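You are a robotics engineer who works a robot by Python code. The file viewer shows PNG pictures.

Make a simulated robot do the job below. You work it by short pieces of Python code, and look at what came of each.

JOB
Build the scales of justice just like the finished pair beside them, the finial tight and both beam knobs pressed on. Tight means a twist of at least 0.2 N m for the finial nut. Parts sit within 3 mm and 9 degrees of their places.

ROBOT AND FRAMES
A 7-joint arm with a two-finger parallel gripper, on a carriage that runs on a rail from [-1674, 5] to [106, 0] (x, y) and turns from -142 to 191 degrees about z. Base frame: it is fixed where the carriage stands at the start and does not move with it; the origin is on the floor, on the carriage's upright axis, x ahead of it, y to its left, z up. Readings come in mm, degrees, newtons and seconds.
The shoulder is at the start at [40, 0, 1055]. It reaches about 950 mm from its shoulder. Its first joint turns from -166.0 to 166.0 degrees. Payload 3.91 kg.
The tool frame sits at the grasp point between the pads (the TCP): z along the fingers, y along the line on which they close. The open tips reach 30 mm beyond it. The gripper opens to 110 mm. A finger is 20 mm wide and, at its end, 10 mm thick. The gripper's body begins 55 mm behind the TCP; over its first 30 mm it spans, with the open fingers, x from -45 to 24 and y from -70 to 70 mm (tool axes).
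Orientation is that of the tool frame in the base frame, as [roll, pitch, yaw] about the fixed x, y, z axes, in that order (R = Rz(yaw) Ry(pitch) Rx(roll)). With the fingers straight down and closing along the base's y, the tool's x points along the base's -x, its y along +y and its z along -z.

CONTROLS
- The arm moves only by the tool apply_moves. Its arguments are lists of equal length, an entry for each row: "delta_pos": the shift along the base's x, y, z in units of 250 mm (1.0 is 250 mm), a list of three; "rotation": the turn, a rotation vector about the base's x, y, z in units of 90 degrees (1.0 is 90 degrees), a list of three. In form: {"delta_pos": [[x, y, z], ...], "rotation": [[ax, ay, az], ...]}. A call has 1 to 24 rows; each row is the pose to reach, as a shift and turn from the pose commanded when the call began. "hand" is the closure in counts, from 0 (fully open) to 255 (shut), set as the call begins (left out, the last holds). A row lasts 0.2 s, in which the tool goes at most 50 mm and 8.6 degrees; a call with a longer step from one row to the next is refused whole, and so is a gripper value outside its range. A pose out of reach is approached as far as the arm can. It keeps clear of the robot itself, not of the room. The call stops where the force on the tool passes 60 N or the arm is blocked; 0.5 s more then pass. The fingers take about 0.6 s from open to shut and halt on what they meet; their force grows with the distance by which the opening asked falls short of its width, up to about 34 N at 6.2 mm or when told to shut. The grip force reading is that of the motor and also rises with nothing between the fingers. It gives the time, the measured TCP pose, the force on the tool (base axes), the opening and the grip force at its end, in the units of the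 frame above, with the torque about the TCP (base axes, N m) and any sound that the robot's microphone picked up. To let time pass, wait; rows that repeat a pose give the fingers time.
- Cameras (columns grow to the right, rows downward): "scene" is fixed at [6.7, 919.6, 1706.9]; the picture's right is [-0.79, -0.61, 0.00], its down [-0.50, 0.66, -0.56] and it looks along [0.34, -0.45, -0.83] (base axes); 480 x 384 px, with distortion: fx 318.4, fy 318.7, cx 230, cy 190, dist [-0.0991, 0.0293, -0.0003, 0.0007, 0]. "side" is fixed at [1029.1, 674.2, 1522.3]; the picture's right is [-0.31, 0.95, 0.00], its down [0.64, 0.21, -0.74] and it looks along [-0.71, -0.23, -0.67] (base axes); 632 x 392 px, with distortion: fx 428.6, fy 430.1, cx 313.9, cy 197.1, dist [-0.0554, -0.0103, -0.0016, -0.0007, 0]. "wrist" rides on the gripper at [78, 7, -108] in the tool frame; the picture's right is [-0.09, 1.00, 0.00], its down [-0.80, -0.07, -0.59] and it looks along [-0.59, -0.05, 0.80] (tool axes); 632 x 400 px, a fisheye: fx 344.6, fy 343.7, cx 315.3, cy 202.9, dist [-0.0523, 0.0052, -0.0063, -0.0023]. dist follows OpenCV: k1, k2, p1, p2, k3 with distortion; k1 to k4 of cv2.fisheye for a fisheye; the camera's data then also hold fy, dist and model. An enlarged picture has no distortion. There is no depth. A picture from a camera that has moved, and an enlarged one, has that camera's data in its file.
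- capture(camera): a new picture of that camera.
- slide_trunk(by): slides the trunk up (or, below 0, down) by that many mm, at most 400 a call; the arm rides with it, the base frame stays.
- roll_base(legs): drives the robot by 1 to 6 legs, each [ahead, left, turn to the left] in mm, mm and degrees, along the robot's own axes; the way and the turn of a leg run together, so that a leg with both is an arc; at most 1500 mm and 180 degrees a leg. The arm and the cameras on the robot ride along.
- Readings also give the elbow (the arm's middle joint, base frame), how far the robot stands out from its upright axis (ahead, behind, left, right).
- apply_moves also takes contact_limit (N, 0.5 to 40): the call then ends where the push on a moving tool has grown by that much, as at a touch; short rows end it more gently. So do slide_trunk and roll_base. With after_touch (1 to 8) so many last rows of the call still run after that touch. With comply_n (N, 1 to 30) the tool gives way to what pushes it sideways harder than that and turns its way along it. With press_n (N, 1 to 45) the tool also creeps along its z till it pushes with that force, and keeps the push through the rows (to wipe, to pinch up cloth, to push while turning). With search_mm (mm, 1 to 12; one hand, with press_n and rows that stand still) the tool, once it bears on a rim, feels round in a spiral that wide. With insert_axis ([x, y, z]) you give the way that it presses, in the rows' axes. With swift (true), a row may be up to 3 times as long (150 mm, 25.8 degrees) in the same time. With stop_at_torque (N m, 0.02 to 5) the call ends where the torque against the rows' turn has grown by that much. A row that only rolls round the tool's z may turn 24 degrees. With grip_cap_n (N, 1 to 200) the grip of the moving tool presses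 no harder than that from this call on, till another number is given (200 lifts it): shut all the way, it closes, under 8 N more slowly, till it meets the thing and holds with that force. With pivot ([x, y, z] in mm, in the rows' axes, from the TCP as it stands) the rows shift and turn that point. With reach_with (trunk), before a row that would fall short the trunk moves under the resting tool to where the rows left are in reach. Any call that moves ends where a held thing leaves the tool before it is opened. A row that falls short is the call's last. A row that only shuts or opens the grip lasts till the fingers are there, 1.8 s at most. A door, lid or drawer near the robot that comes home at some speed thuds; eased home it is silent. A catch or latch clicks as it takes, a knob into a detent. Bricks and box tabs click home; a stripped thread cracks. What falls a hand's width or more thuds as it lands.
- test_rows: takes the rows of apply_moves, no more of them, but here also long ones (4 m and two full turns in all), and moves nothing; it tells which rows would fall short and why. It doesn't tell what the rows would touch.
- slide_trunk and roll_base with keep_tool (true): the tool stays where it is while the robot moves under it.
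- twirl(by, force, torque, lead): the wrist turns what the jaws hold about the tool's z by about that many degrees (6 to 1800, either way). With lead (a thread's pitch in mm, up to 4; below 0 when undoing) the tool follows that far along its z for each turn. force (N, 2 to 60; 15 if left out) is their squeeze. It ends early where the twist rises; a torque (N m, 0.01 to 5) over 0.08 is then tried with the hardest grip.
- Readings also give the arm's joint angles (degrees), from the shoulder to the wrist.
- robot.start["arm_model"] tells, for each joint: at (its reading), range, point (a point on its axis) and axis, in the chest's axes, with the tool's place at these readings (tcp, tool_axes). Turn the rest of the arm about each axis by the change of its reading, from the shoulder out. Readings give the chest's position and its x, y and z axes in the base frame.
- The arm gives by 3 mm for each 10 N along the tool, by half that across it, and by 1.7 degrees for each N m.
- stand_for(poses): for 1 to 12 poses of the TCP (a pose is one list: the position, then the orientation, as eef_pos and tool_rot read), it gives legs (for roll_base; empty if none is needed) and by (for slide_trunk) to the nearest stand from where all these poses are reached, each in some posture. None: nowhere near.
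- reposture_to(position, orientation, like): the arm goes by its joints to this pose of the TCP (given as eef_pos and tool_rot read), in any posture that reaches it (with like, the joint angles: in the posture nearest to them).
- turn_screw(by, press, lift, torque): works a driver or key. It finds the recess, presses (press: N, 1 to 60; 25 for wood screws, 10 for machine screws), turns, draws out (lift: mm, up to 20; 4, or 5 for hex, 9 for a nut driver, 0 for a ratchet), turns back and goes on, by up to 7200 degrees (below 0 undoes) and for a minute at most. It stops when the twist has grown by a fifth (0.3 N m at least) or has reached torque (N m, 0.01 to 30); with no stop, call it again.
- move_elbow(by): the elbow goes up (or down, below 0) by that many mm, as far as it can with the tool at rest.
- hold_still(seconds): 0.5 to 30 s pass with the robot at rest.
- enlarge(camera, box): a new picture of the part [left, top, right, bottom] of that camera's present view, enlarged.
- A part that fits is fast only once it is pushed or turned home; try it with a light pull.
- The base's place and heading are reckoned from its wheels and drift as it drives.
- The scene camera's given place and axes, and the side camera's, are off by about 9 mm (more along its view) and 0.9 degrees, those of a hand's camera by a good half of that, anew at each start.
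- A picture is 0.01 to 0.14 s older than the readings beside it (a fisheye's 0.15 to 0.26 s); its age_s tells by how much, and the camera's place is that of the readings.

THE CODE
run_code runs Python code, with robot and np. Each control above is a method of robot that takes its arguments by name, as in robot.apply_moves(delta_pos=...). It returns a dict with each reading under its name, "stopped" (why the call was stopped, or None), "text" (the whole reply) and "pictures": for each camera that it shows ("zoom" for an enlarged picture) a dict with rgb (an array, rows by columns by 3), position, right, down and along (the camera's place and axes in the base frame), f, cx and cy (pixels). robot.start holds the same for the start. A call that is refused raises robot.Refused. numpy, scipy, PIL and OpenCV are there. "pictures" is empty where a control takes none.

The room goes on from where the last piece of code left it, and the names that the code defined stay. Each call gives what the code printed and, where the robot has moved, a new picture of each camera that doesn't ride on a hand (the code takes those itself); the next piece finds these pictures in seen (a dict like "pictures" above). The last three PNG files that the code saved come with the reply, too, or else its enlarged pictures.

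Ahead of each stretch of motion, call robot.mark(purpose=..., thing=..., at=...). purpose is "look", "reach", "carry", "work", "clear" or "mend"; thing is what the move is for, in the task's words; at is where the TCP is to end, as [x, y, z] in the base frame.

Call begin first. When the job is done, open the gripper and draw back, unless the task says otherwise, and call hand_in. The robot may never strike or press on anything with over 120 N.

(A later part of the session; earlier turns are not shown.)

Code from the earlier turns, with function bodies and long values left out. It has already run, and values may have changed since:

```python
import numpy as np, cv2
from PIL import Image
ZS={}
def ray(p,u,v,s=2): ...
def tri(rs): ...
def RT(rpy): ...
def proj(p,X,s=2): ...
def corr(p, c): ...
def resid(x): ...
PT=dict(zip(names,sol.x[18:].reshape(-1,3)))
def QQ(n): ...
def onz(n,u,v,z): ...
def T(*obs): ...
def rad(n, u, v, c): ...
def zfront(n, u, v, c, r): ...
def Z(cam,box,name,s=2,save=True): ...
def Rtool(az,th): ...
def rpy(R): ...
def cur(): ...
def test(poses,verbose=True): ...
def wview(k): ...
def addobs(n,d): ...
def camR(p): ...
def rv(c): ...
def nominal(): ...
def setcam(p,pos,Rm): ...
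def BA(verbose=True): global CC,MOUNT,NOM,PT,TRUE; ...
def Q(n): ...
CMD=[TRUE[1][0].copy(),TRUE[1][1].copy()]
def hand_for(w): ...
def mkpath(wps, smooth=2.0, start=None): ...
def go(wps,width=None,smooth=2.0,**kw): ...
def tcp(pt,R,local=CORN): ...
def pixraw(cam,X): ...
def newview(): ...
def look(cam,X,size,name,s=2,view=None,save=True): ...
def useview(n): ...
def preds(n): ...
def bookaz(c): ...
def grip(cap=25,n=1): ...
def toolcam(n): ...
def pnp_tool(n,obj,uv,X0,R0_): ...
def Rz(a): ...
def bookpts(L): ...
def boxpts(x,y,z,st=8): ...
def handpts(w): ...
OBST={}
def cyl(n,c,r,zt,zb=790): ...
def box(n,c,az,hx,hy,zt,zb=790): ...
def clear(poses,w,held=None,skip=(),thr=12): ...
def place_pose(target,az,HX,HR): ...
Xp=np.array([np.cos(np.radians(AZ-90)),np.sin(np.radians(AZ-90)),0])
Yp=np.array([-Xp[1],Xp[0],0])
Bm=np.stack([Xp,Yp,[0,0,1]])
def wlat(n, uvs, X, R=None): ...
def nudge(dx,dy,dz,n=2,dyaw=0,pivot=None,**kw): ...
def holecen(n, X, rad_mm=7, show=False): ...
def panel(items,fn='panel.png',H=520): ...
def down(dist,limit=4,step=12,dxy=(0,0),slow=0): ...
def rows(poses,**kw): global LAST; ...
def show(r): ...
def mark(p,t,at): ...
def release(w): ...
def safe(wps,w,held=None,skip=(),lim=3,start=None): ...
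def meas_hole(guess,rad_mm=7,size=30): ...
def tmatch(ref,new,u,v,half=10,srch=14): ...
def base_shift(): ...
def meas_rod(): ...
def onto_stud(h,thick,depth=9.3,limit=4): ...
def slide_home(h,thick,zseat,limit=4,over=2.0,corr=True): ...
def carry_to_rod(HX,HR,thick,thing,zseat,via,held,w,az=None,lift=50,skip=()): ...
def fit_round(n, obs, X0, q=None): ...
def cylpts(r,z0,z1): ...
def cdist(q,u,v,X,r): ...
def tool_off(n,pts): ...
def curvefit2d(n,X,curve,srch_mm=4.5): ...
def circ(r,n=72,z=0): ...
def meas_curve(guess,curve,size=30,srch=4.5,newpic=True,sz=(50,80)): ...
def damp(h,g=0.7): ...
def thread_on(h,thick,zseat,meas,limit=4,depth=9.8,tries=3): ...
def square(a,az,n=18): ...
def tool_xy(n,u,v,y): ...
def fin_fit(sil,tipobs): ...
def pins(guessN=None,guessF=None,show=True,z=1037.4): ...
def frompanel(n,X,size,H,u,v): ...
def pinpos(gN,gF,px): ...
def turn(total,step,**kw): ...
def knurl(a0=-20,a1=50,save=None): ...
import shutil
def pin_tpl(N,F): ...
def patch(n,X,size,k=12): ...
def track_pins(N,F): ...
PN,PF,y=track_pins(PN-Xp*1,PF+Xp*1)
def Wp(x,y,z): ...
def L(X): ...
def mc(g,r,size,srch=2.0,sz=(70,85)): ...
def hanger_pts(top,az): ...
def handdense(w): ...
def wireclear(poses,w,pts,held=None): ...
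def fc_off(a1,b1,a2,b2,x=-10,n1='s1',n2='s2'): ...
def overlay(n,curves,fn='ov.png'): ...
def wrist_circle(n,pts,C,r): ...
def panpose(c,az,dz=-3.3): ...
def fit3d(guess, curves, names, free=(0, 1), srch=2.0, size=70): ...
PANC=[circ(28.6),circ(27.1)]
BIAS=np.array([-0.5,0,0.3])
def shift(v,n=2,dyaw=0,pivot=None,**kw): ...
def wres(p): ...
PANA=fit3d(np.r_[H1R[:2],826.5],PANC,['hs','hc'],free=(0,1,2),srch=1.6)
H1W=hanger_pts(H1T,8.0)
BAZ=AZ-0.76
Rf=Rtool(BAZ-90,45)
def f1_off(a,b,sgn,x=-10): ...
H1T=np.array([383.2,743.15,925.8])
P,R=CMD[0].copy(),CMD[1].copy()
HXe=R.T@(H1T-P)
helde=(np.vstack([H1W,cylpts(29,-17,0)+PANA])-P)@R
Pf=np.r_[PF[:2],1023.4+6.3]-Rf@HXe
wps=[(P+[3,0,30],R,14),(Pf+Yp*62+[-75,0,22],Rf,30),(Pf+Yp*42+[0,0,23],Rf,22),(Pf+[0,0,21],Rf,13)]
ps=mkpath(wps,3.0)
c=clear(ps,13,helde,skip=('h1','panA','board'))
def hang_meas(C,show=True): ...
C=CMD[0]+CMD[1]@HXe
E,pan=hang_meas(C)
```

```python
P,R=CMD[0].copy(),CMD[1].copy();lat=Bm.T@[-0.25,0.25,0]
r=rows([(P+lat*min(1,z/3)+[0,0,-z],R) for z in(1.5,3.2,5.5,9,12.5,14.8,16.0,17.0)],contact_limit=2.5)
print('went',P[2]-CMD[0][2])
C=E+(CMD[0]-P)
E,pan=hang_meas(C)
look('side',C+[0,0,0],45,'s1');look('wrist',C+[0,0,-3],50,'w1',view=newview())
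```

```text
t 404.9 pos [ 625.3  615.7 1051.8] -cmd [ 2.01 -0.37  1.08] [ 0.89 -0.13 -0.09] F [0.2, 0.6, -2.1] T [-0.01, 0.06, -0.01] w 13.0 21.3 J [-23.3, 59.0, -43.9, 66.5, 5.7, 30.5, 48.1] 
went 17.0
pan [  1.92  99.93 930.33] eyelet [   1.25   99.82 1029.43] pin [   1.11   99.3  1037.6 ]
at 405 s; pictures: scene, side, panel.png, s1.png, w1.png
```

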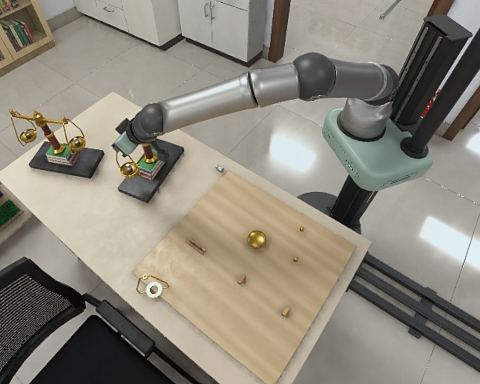

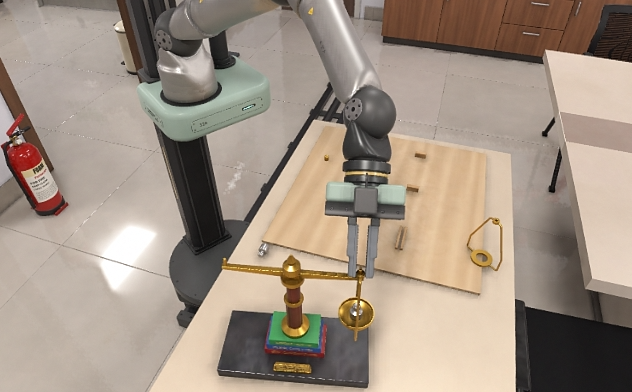

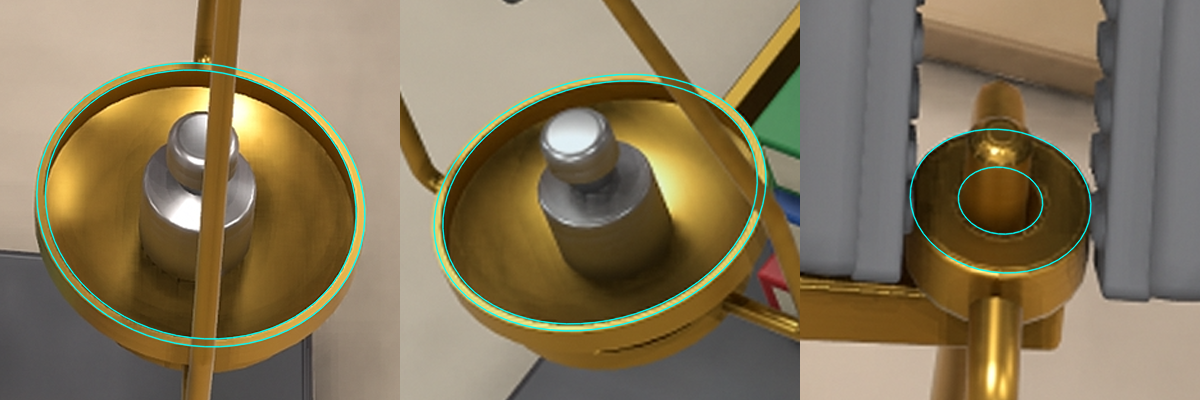

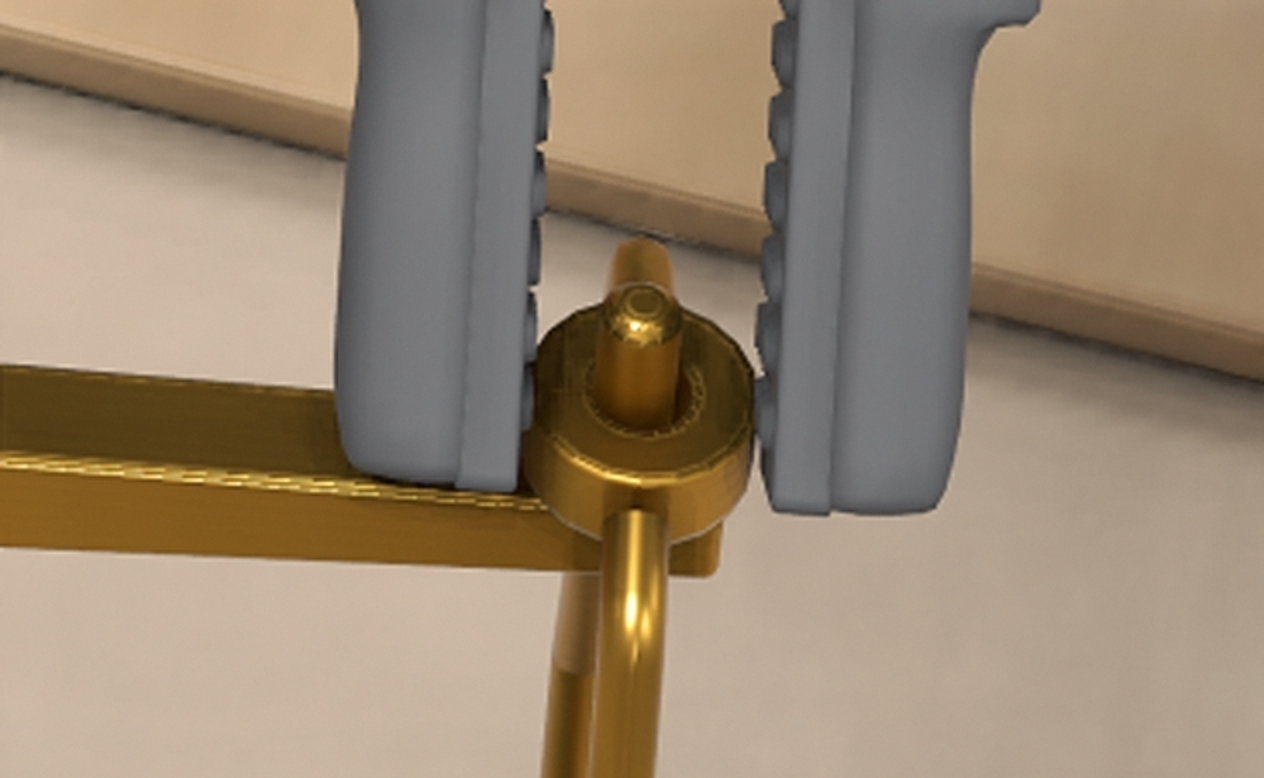

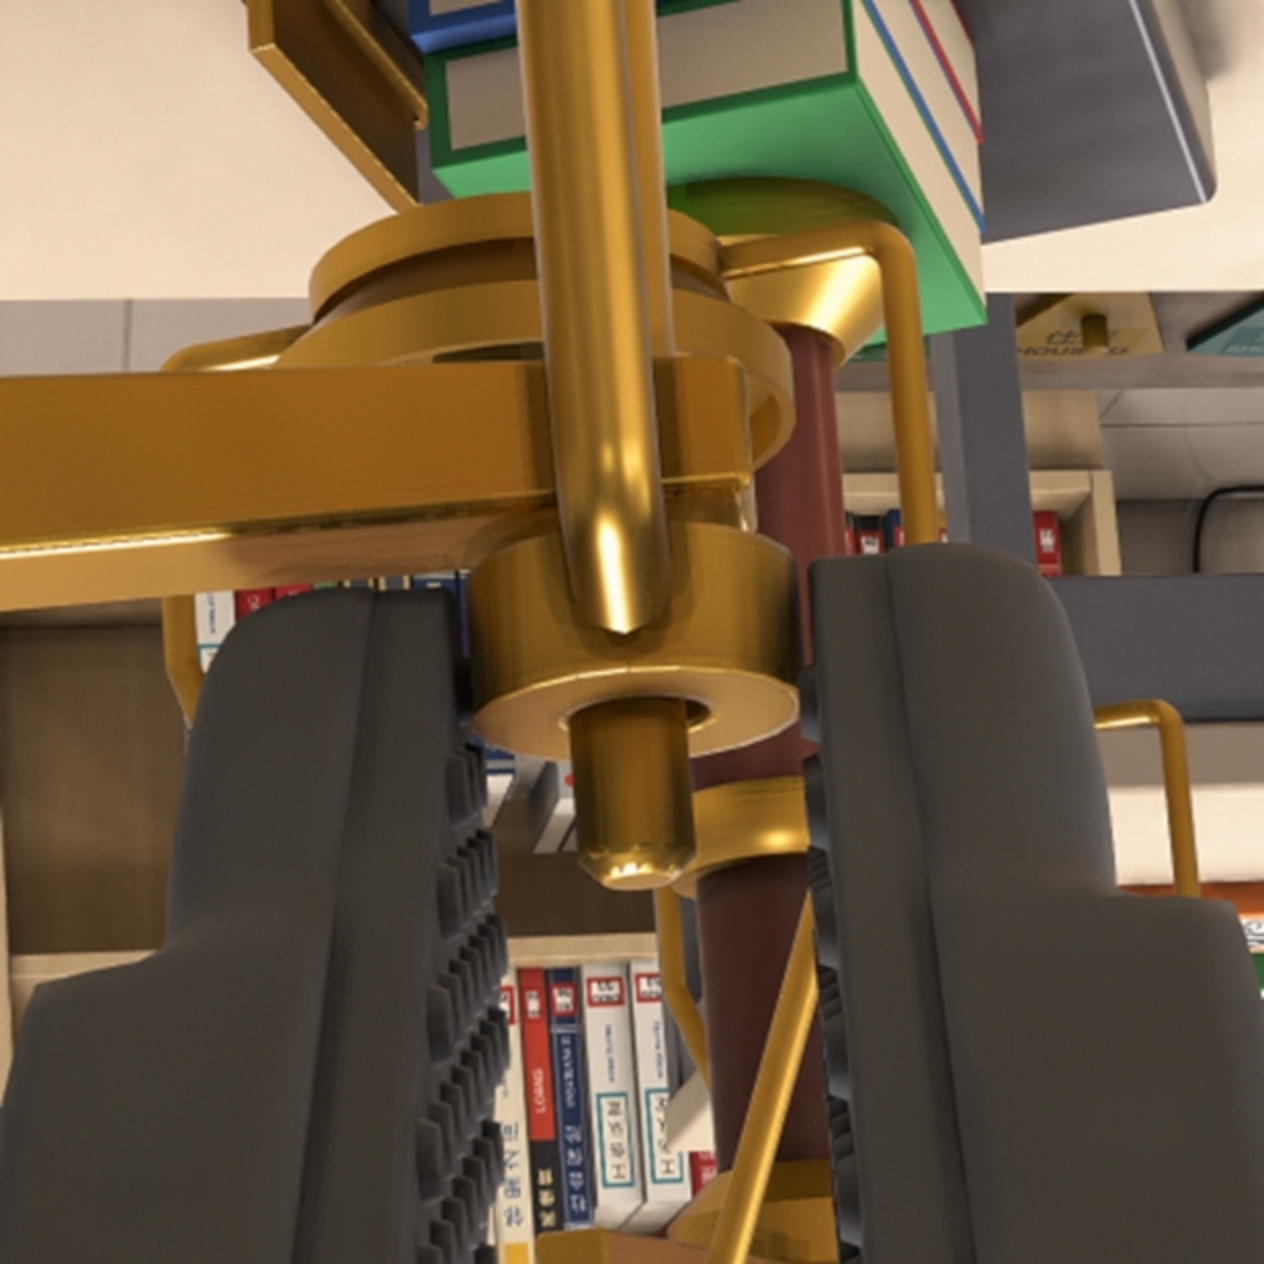

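```python
r=down(1.8,limit=3.5,step=0.9,dxy=(-0.7,-0.3))
C=E+[0,0,-1.2]-Xp*0.6
E,pan=hang_meas(C)
look('wrist',C+[0,0,-3],50,'w1',view=newview())
```

```text
t 405.5 pos [ 625.7  614.5 1050.8] -cmd [ 3.02 -1.12  1.88] [ 0.89 -0.13 -0.09] F [-0.2, 0.3, 1.2] T [-0.03, -0.02, 0.0] w 13.0 21.5 J [-23.4, 59.0, -43.9, 66.8, 5.7, 30.3, 48.2] 
went 1.7999999999999545 of 1.8
pan [  1.45  99.68 930.22] eyelet [   0.91   99.59 1029.32] pin [   1.11   99.3  1037.6 ]
at 406 s; pictures: scene, side, panel.png, w1.png
```

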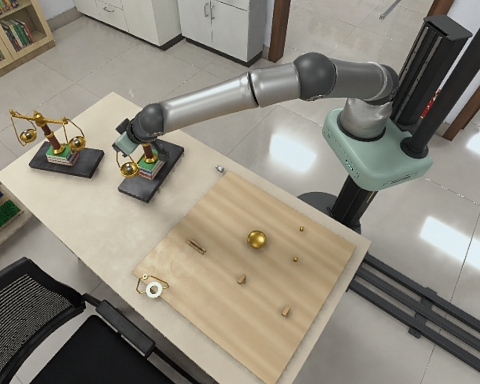

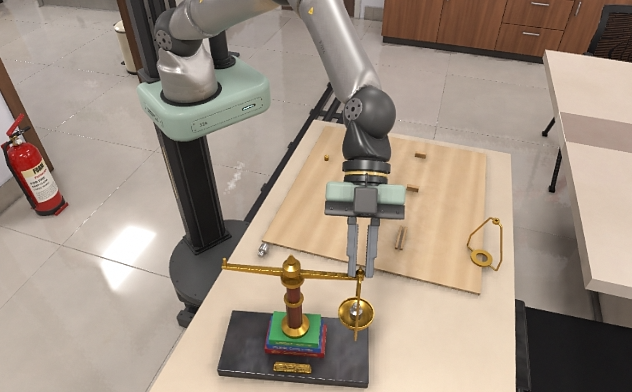

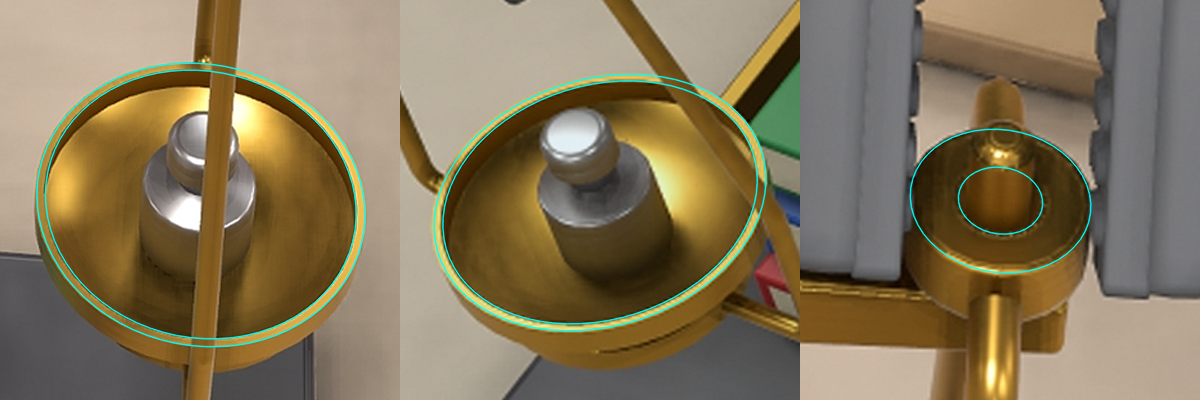

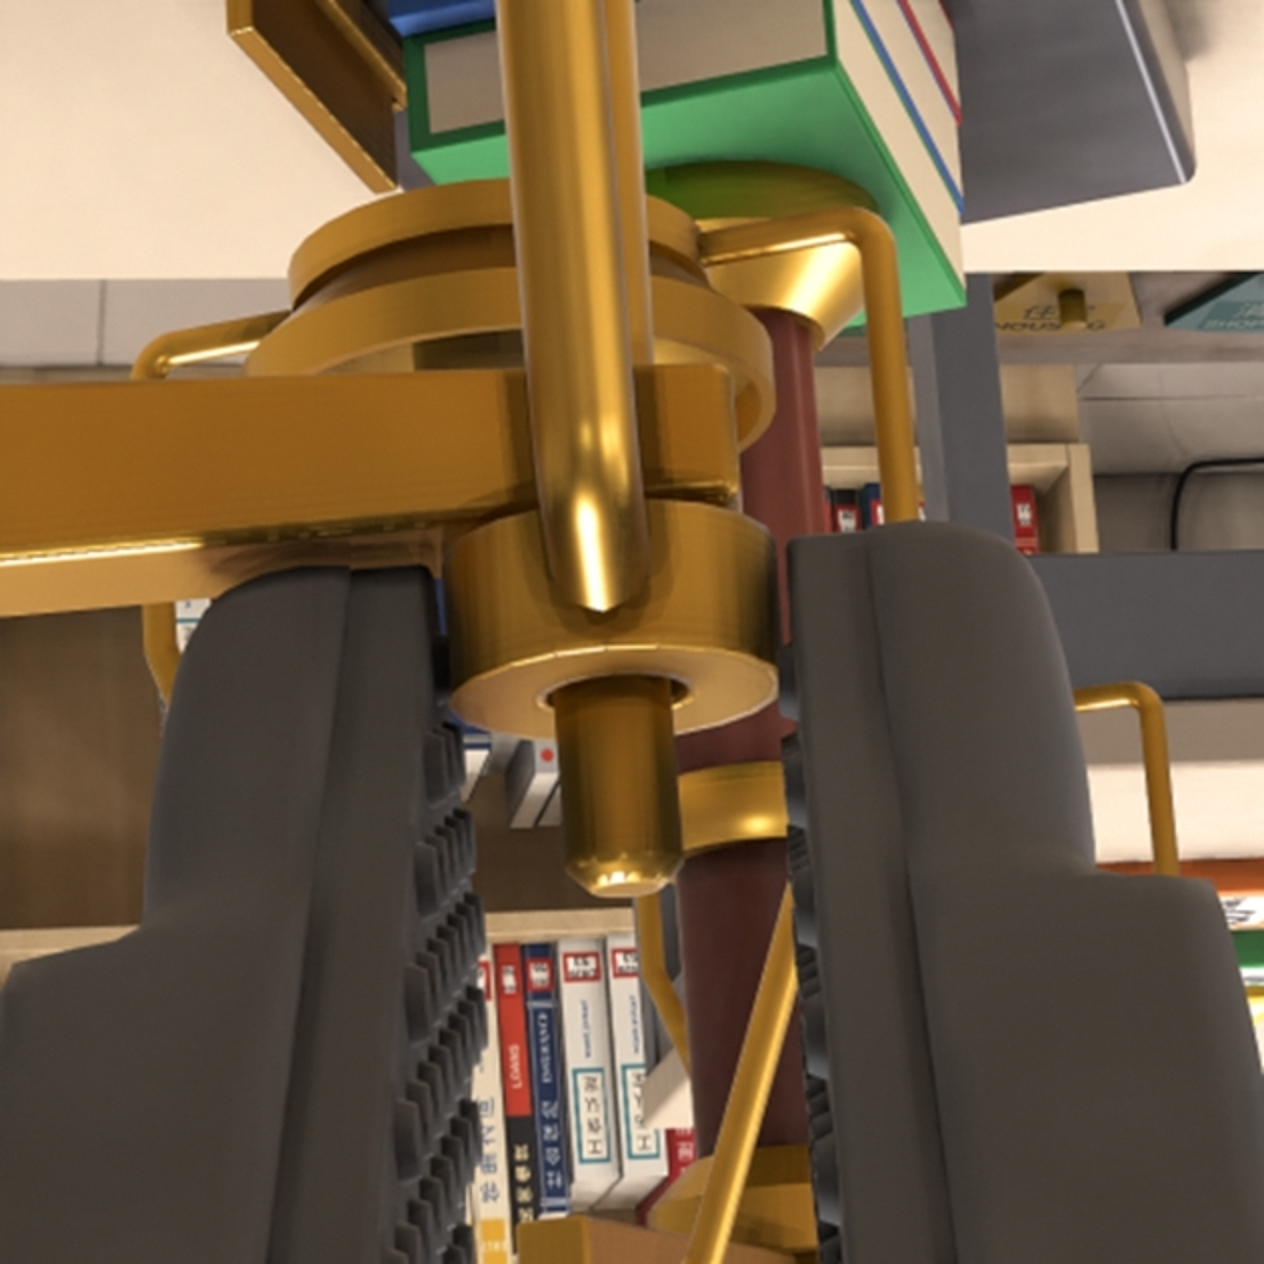

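```python
look('scene',PT['knob2']+[0,0,-6],45,'s2');look('scene',PT['m_k1']+[0,0,-10],50,'s3');look('side',PT['knob1']+[0,0,-6],45,'s1')
EF=E.copy();HFW=hanger_pts(EF,BAZ-90)
box('hF',EF,BAZ-90,43,8,1030,910);cyl('panF',EF,29,950,910)
K2=PT['knob2'].copy();K2[2]=809.2
Rk=Rtool(BAZ-90,45);Pk=tcp(K2+[0,0,2.8],Rk)
P0=CMD[0].copy()
wps=[(P0+[-4,0,24],Rk,14),(P0+[-90,-15,35],Rk,40),(Pk+[60,10,100],Rk,48),(Pk+[0,0,22],Rk,28)]
print(safe(wps,20,skip=('hF',),lim=1))
test([(w[0],w[1]) for w in wps]+[(Pk,Rk)])
```

```text
clearance {'knob2': (10.8, 18, [10.0, 10.0, 30.0]), 'beam': (0.1, 0, [10.0, -10.0, 30.0]), 'pinF': (6.6, 1, [5.0, -10.0, 30.0])} of 19
False
every row is in reach
at 406 s; pictures: scene, side, s2.png, s3.png, s1.png
```

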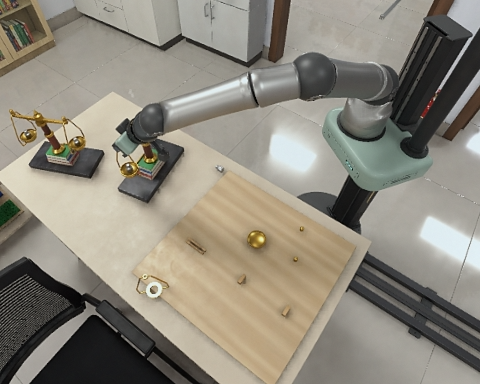

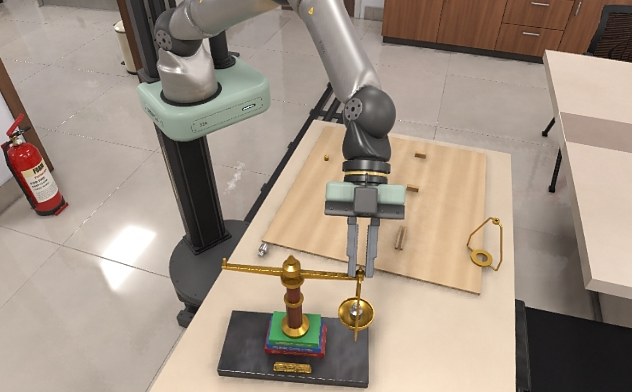

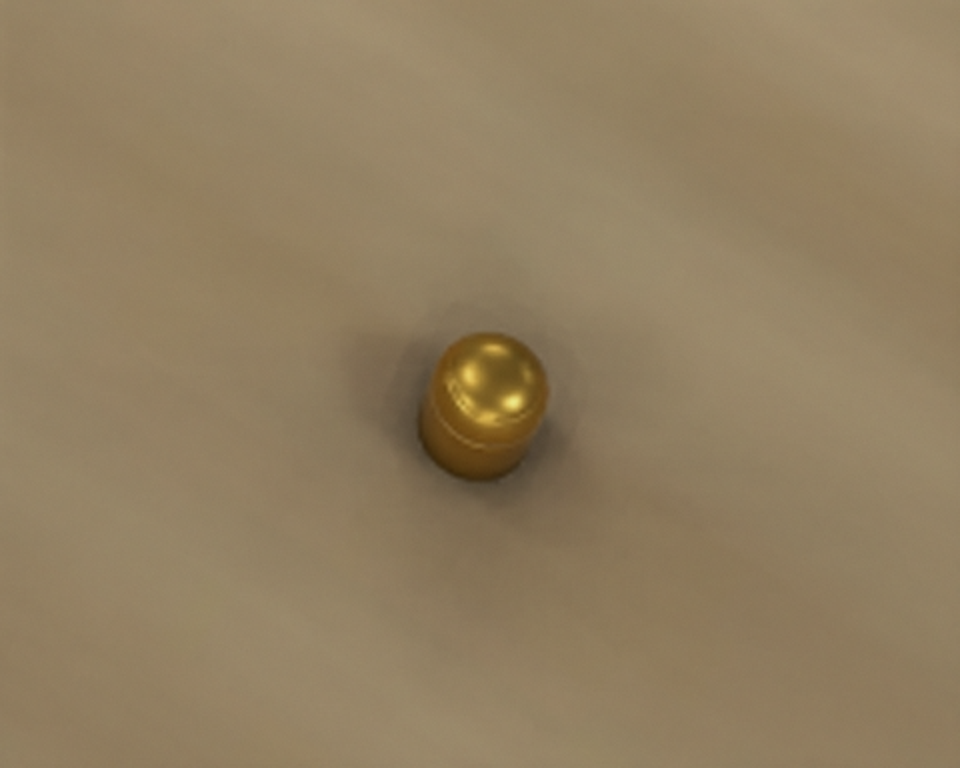

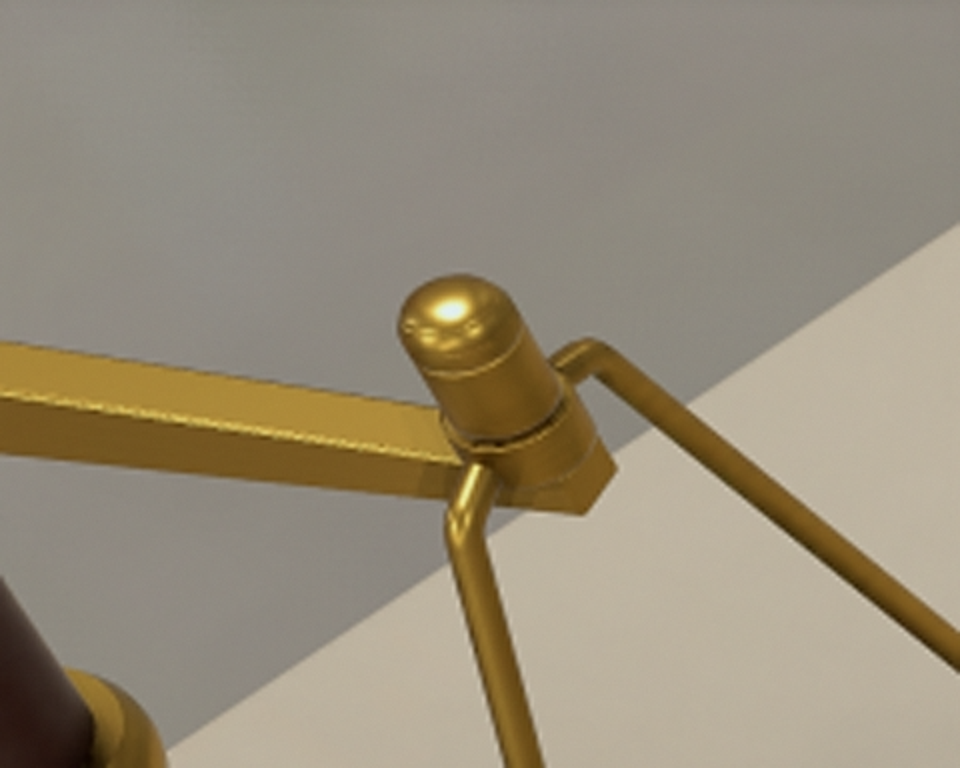

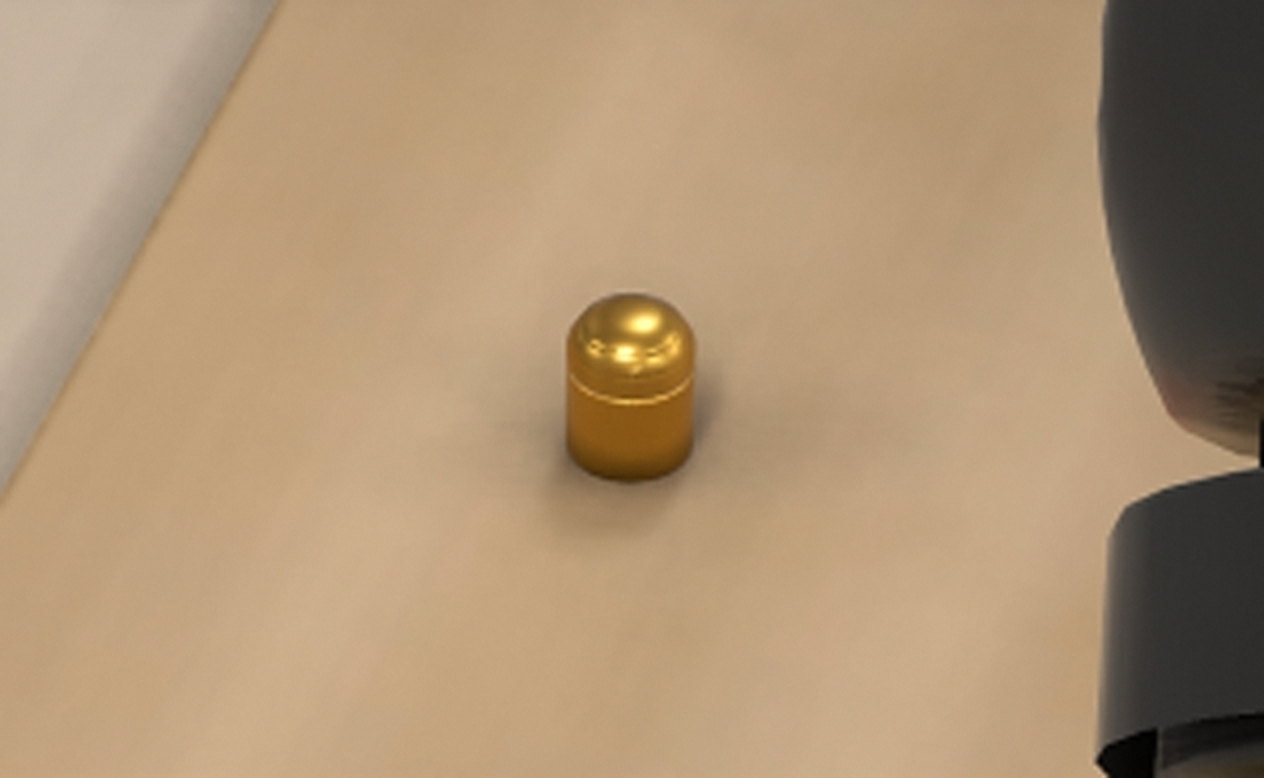

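```python
mark('clear','hanger',wps[0][0])
release(20)
mark('reach','knob',Pk)
r=go(wps)
look('wrist',K2+[0,0,14],55,'w1',view=newview())
look('side',K2+[0,0,20],60,'s1');look('scene',K2+[0,0,20],70,'s2')
```

```text
t 406.1 pos [ 625.8  615.6 1051.6] -cmd [ 3.12 -0.02  2.68] [ 0.33  0.17 -0.28] F [-0.1, -0.2, 2.6] T [-0.06, -0.07, 0.0] w 19.5 0.6 J [-23.2, 59.0, -43.7, 66.4, 5.6, 31.0, 47.9] 
   >> ['mean force: [0.04, -0.25, 1.91]']
t 410.4 pos [ 64.4 512.7 863.4] -cmd [1.98 0.71 1.12] [ 0.59  0.32 -0.5 ] F [0.6, -0.3, -0.2] T [0.02, 0.01, 0.0] w 19.3 0.1 J [-99.2, 71.6, -54.2, 105.5, 15.1, 35.5, 96.9]
at 410 s; pictures: scene, side, w1.png, s1.png, s2.png
```

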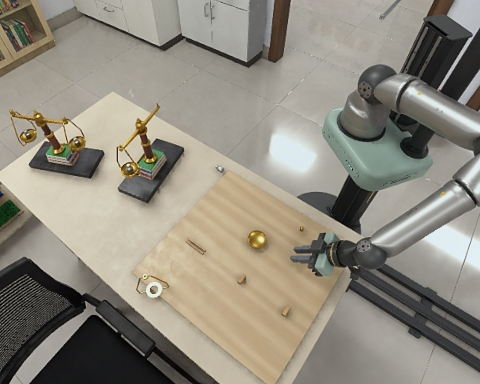

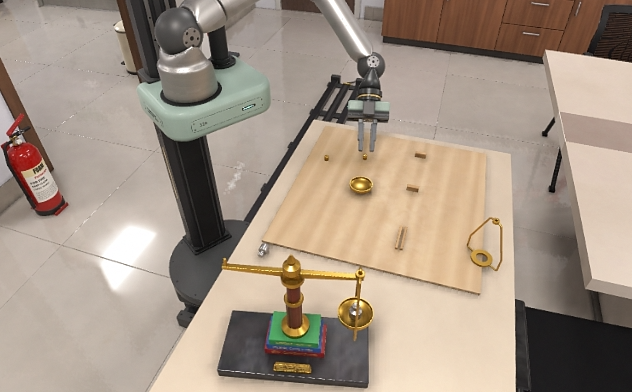

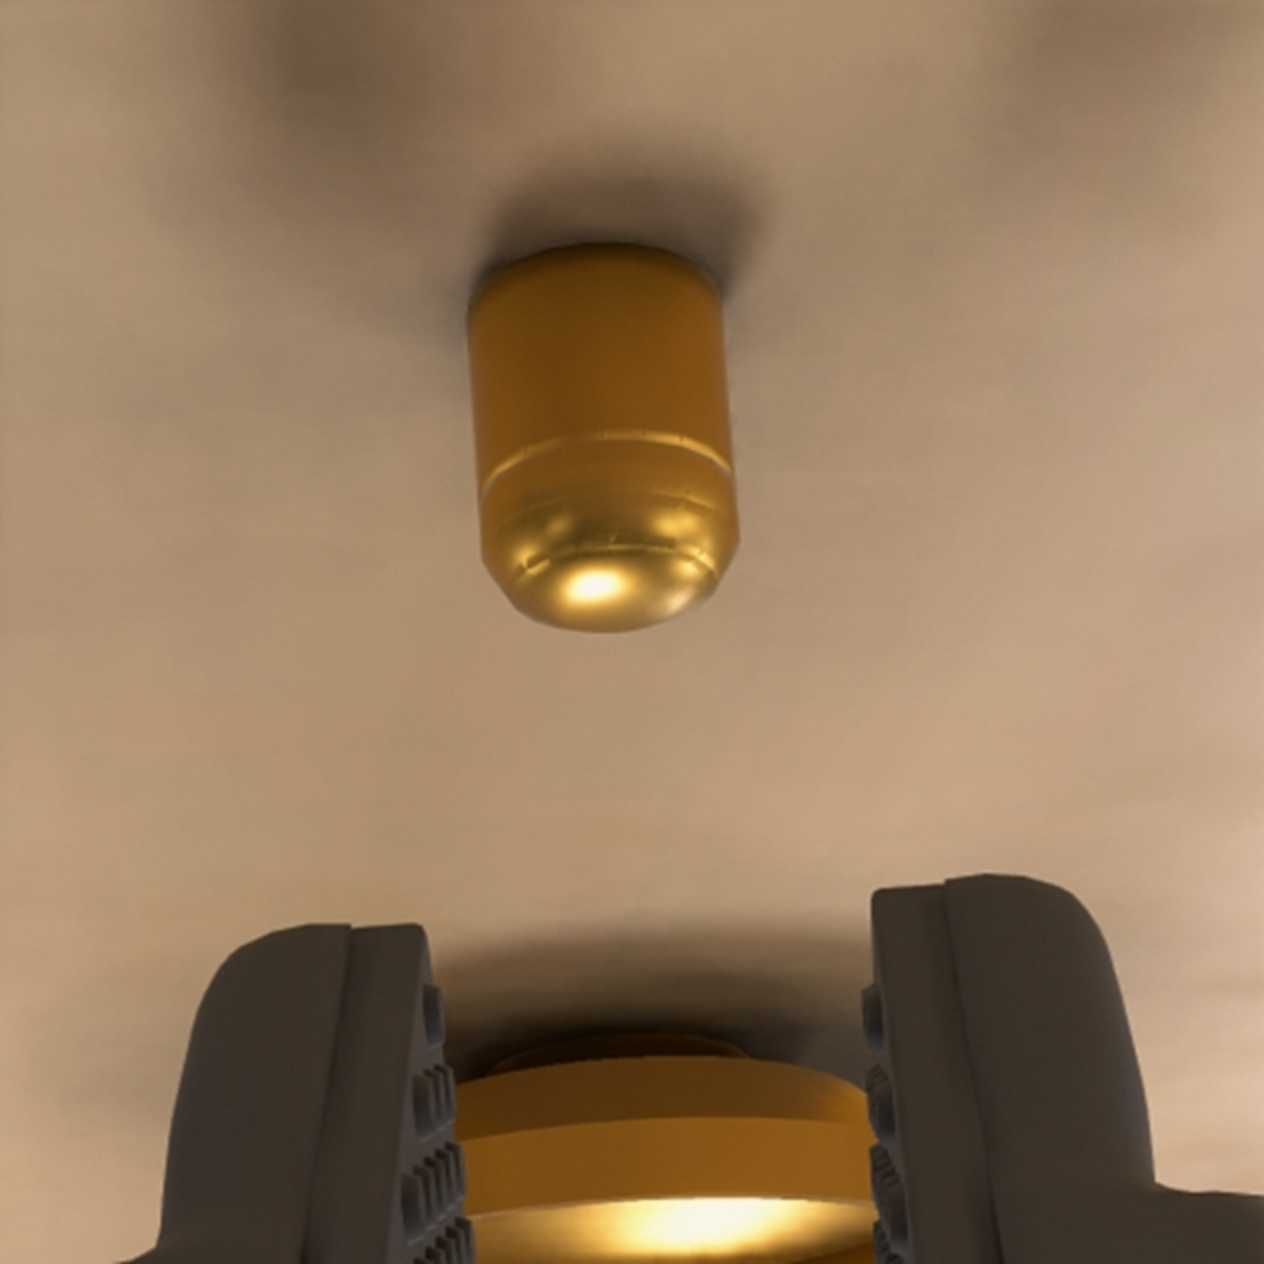

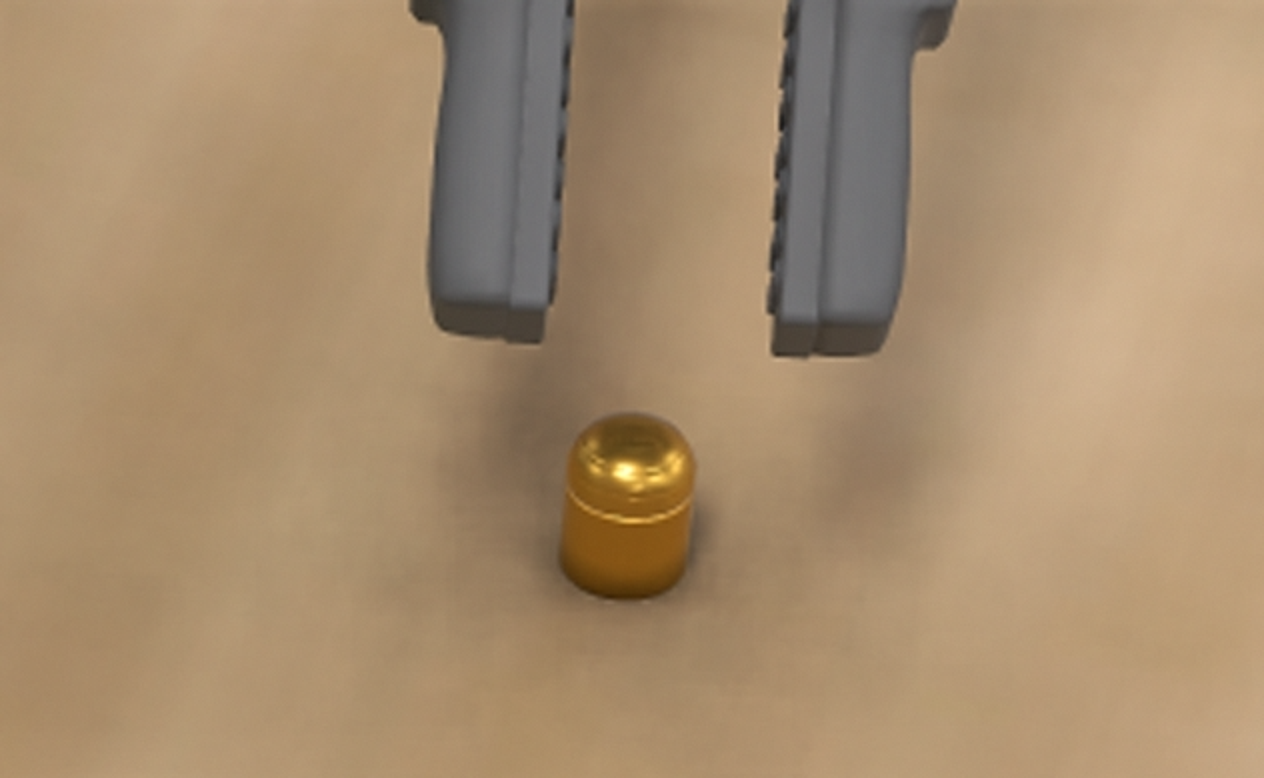

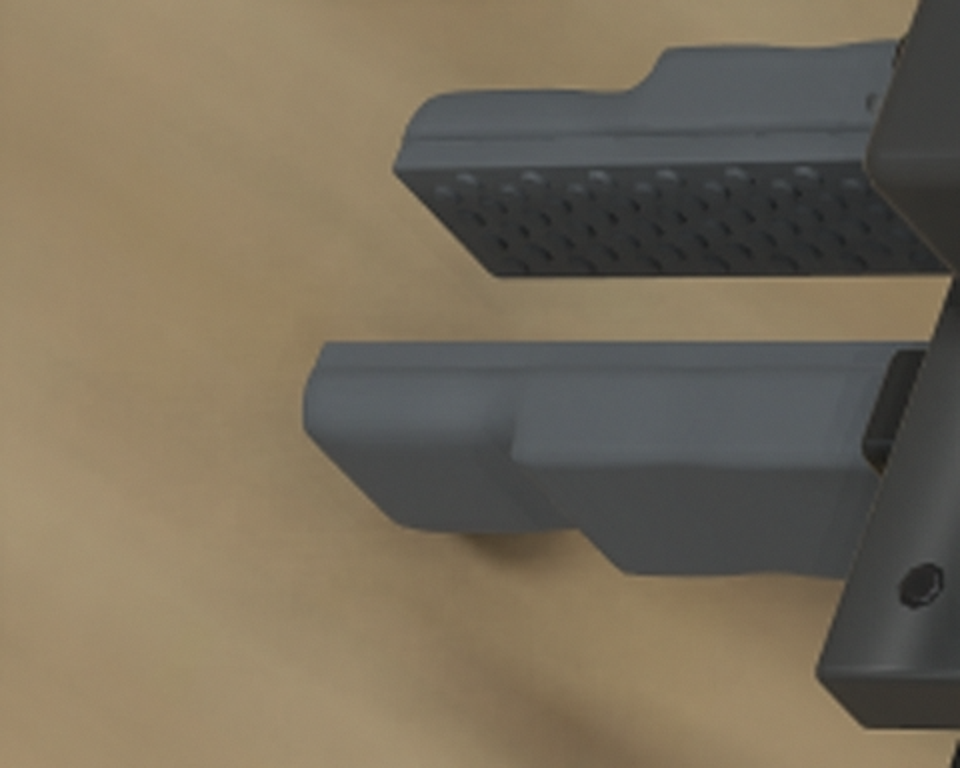

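```python
o=fc_off((547,306),(394,170),(778,319),(326,343))
print('knob base',onz('s1',625,560,809.4),K2)
keep={k:ZS[k] for k in('s1','s2','w1')}
E,pan=hang_meas(EF);shutil.copy('panel.png','pa.png')
PN,PF,y=track_pins(PN,PF)
print('knurl',knurl())
ZS.update(keep)
```

```text
gap 20.7 [0.2, 0.2] [0.1, 0.1] true-CMD [1.67 1.91 1.42] tool [-2.43  1.52  0.43]
knob base [ 75.42 515.79 809.4 ] [ 76.26 514.91 809.2 ]
pan [  0.93  98.9  929.36] eyelet [   0.98   99.36 1028.46] pin [   1.11   99.3  1037.6 ]
  pin 0 [ -1.77 -99.31   2.78] [0. 0.] 0.91
  pin 1 [ 1.28 99.42  2.25] [0.1 0.1] 0.98
beam yaw -0.88
knurl (np.float64(6.7), np.float64(1.3))
at 410 s; pictures: panel.png, pa.png
```

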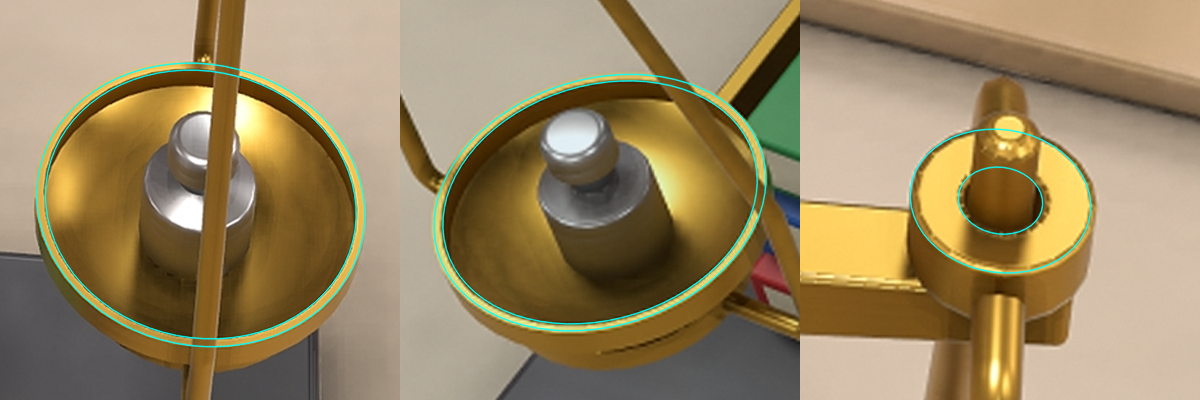

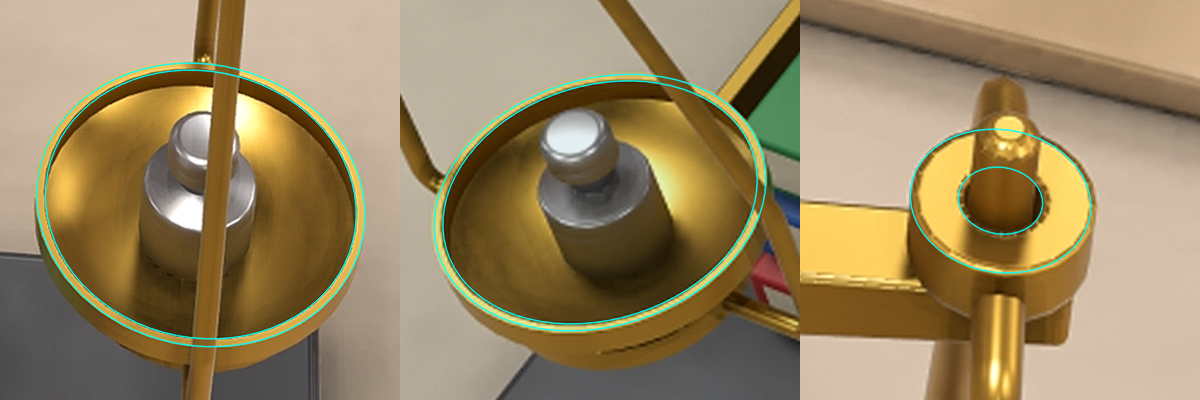

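```python
EF=E.copy()
CMD[0]=CMD[0]+o+CMD[1]@BIAS
K2=np.array([75.8,515.6,809.2]);Pk=tcp(K2+[0,0,3.4],Rk)
ps=mkpath([(Pk+[0,0,13],Rk,8),(Pk,Rk,7)],1.0)
r=rows(ps+ps[-1:],hand=hand_for(16.3))
look('wrist',K2+[0,0,7],45,'w1',view=newview())
look('side',K2+[0,0,10],55,'s1');look('scene',K2+[5,0,10],60,'s2')
```

```text
t 411.6 pos [ 61.2 510.5 841.4] -cmd [-0.76 -2.18  0.52] [ 0.59  0.32 -0.5 ] F [-0.7, -0.7, 0.2] T [0.01, 0.0, 0.01] w 16.3 0.0 J [-98.8, 74.0, -52.7, 104.5, 16.1, 34.6, 98.1]
at 412 s; pictures: scene, side, w1.png, s1.png, s2.png
```

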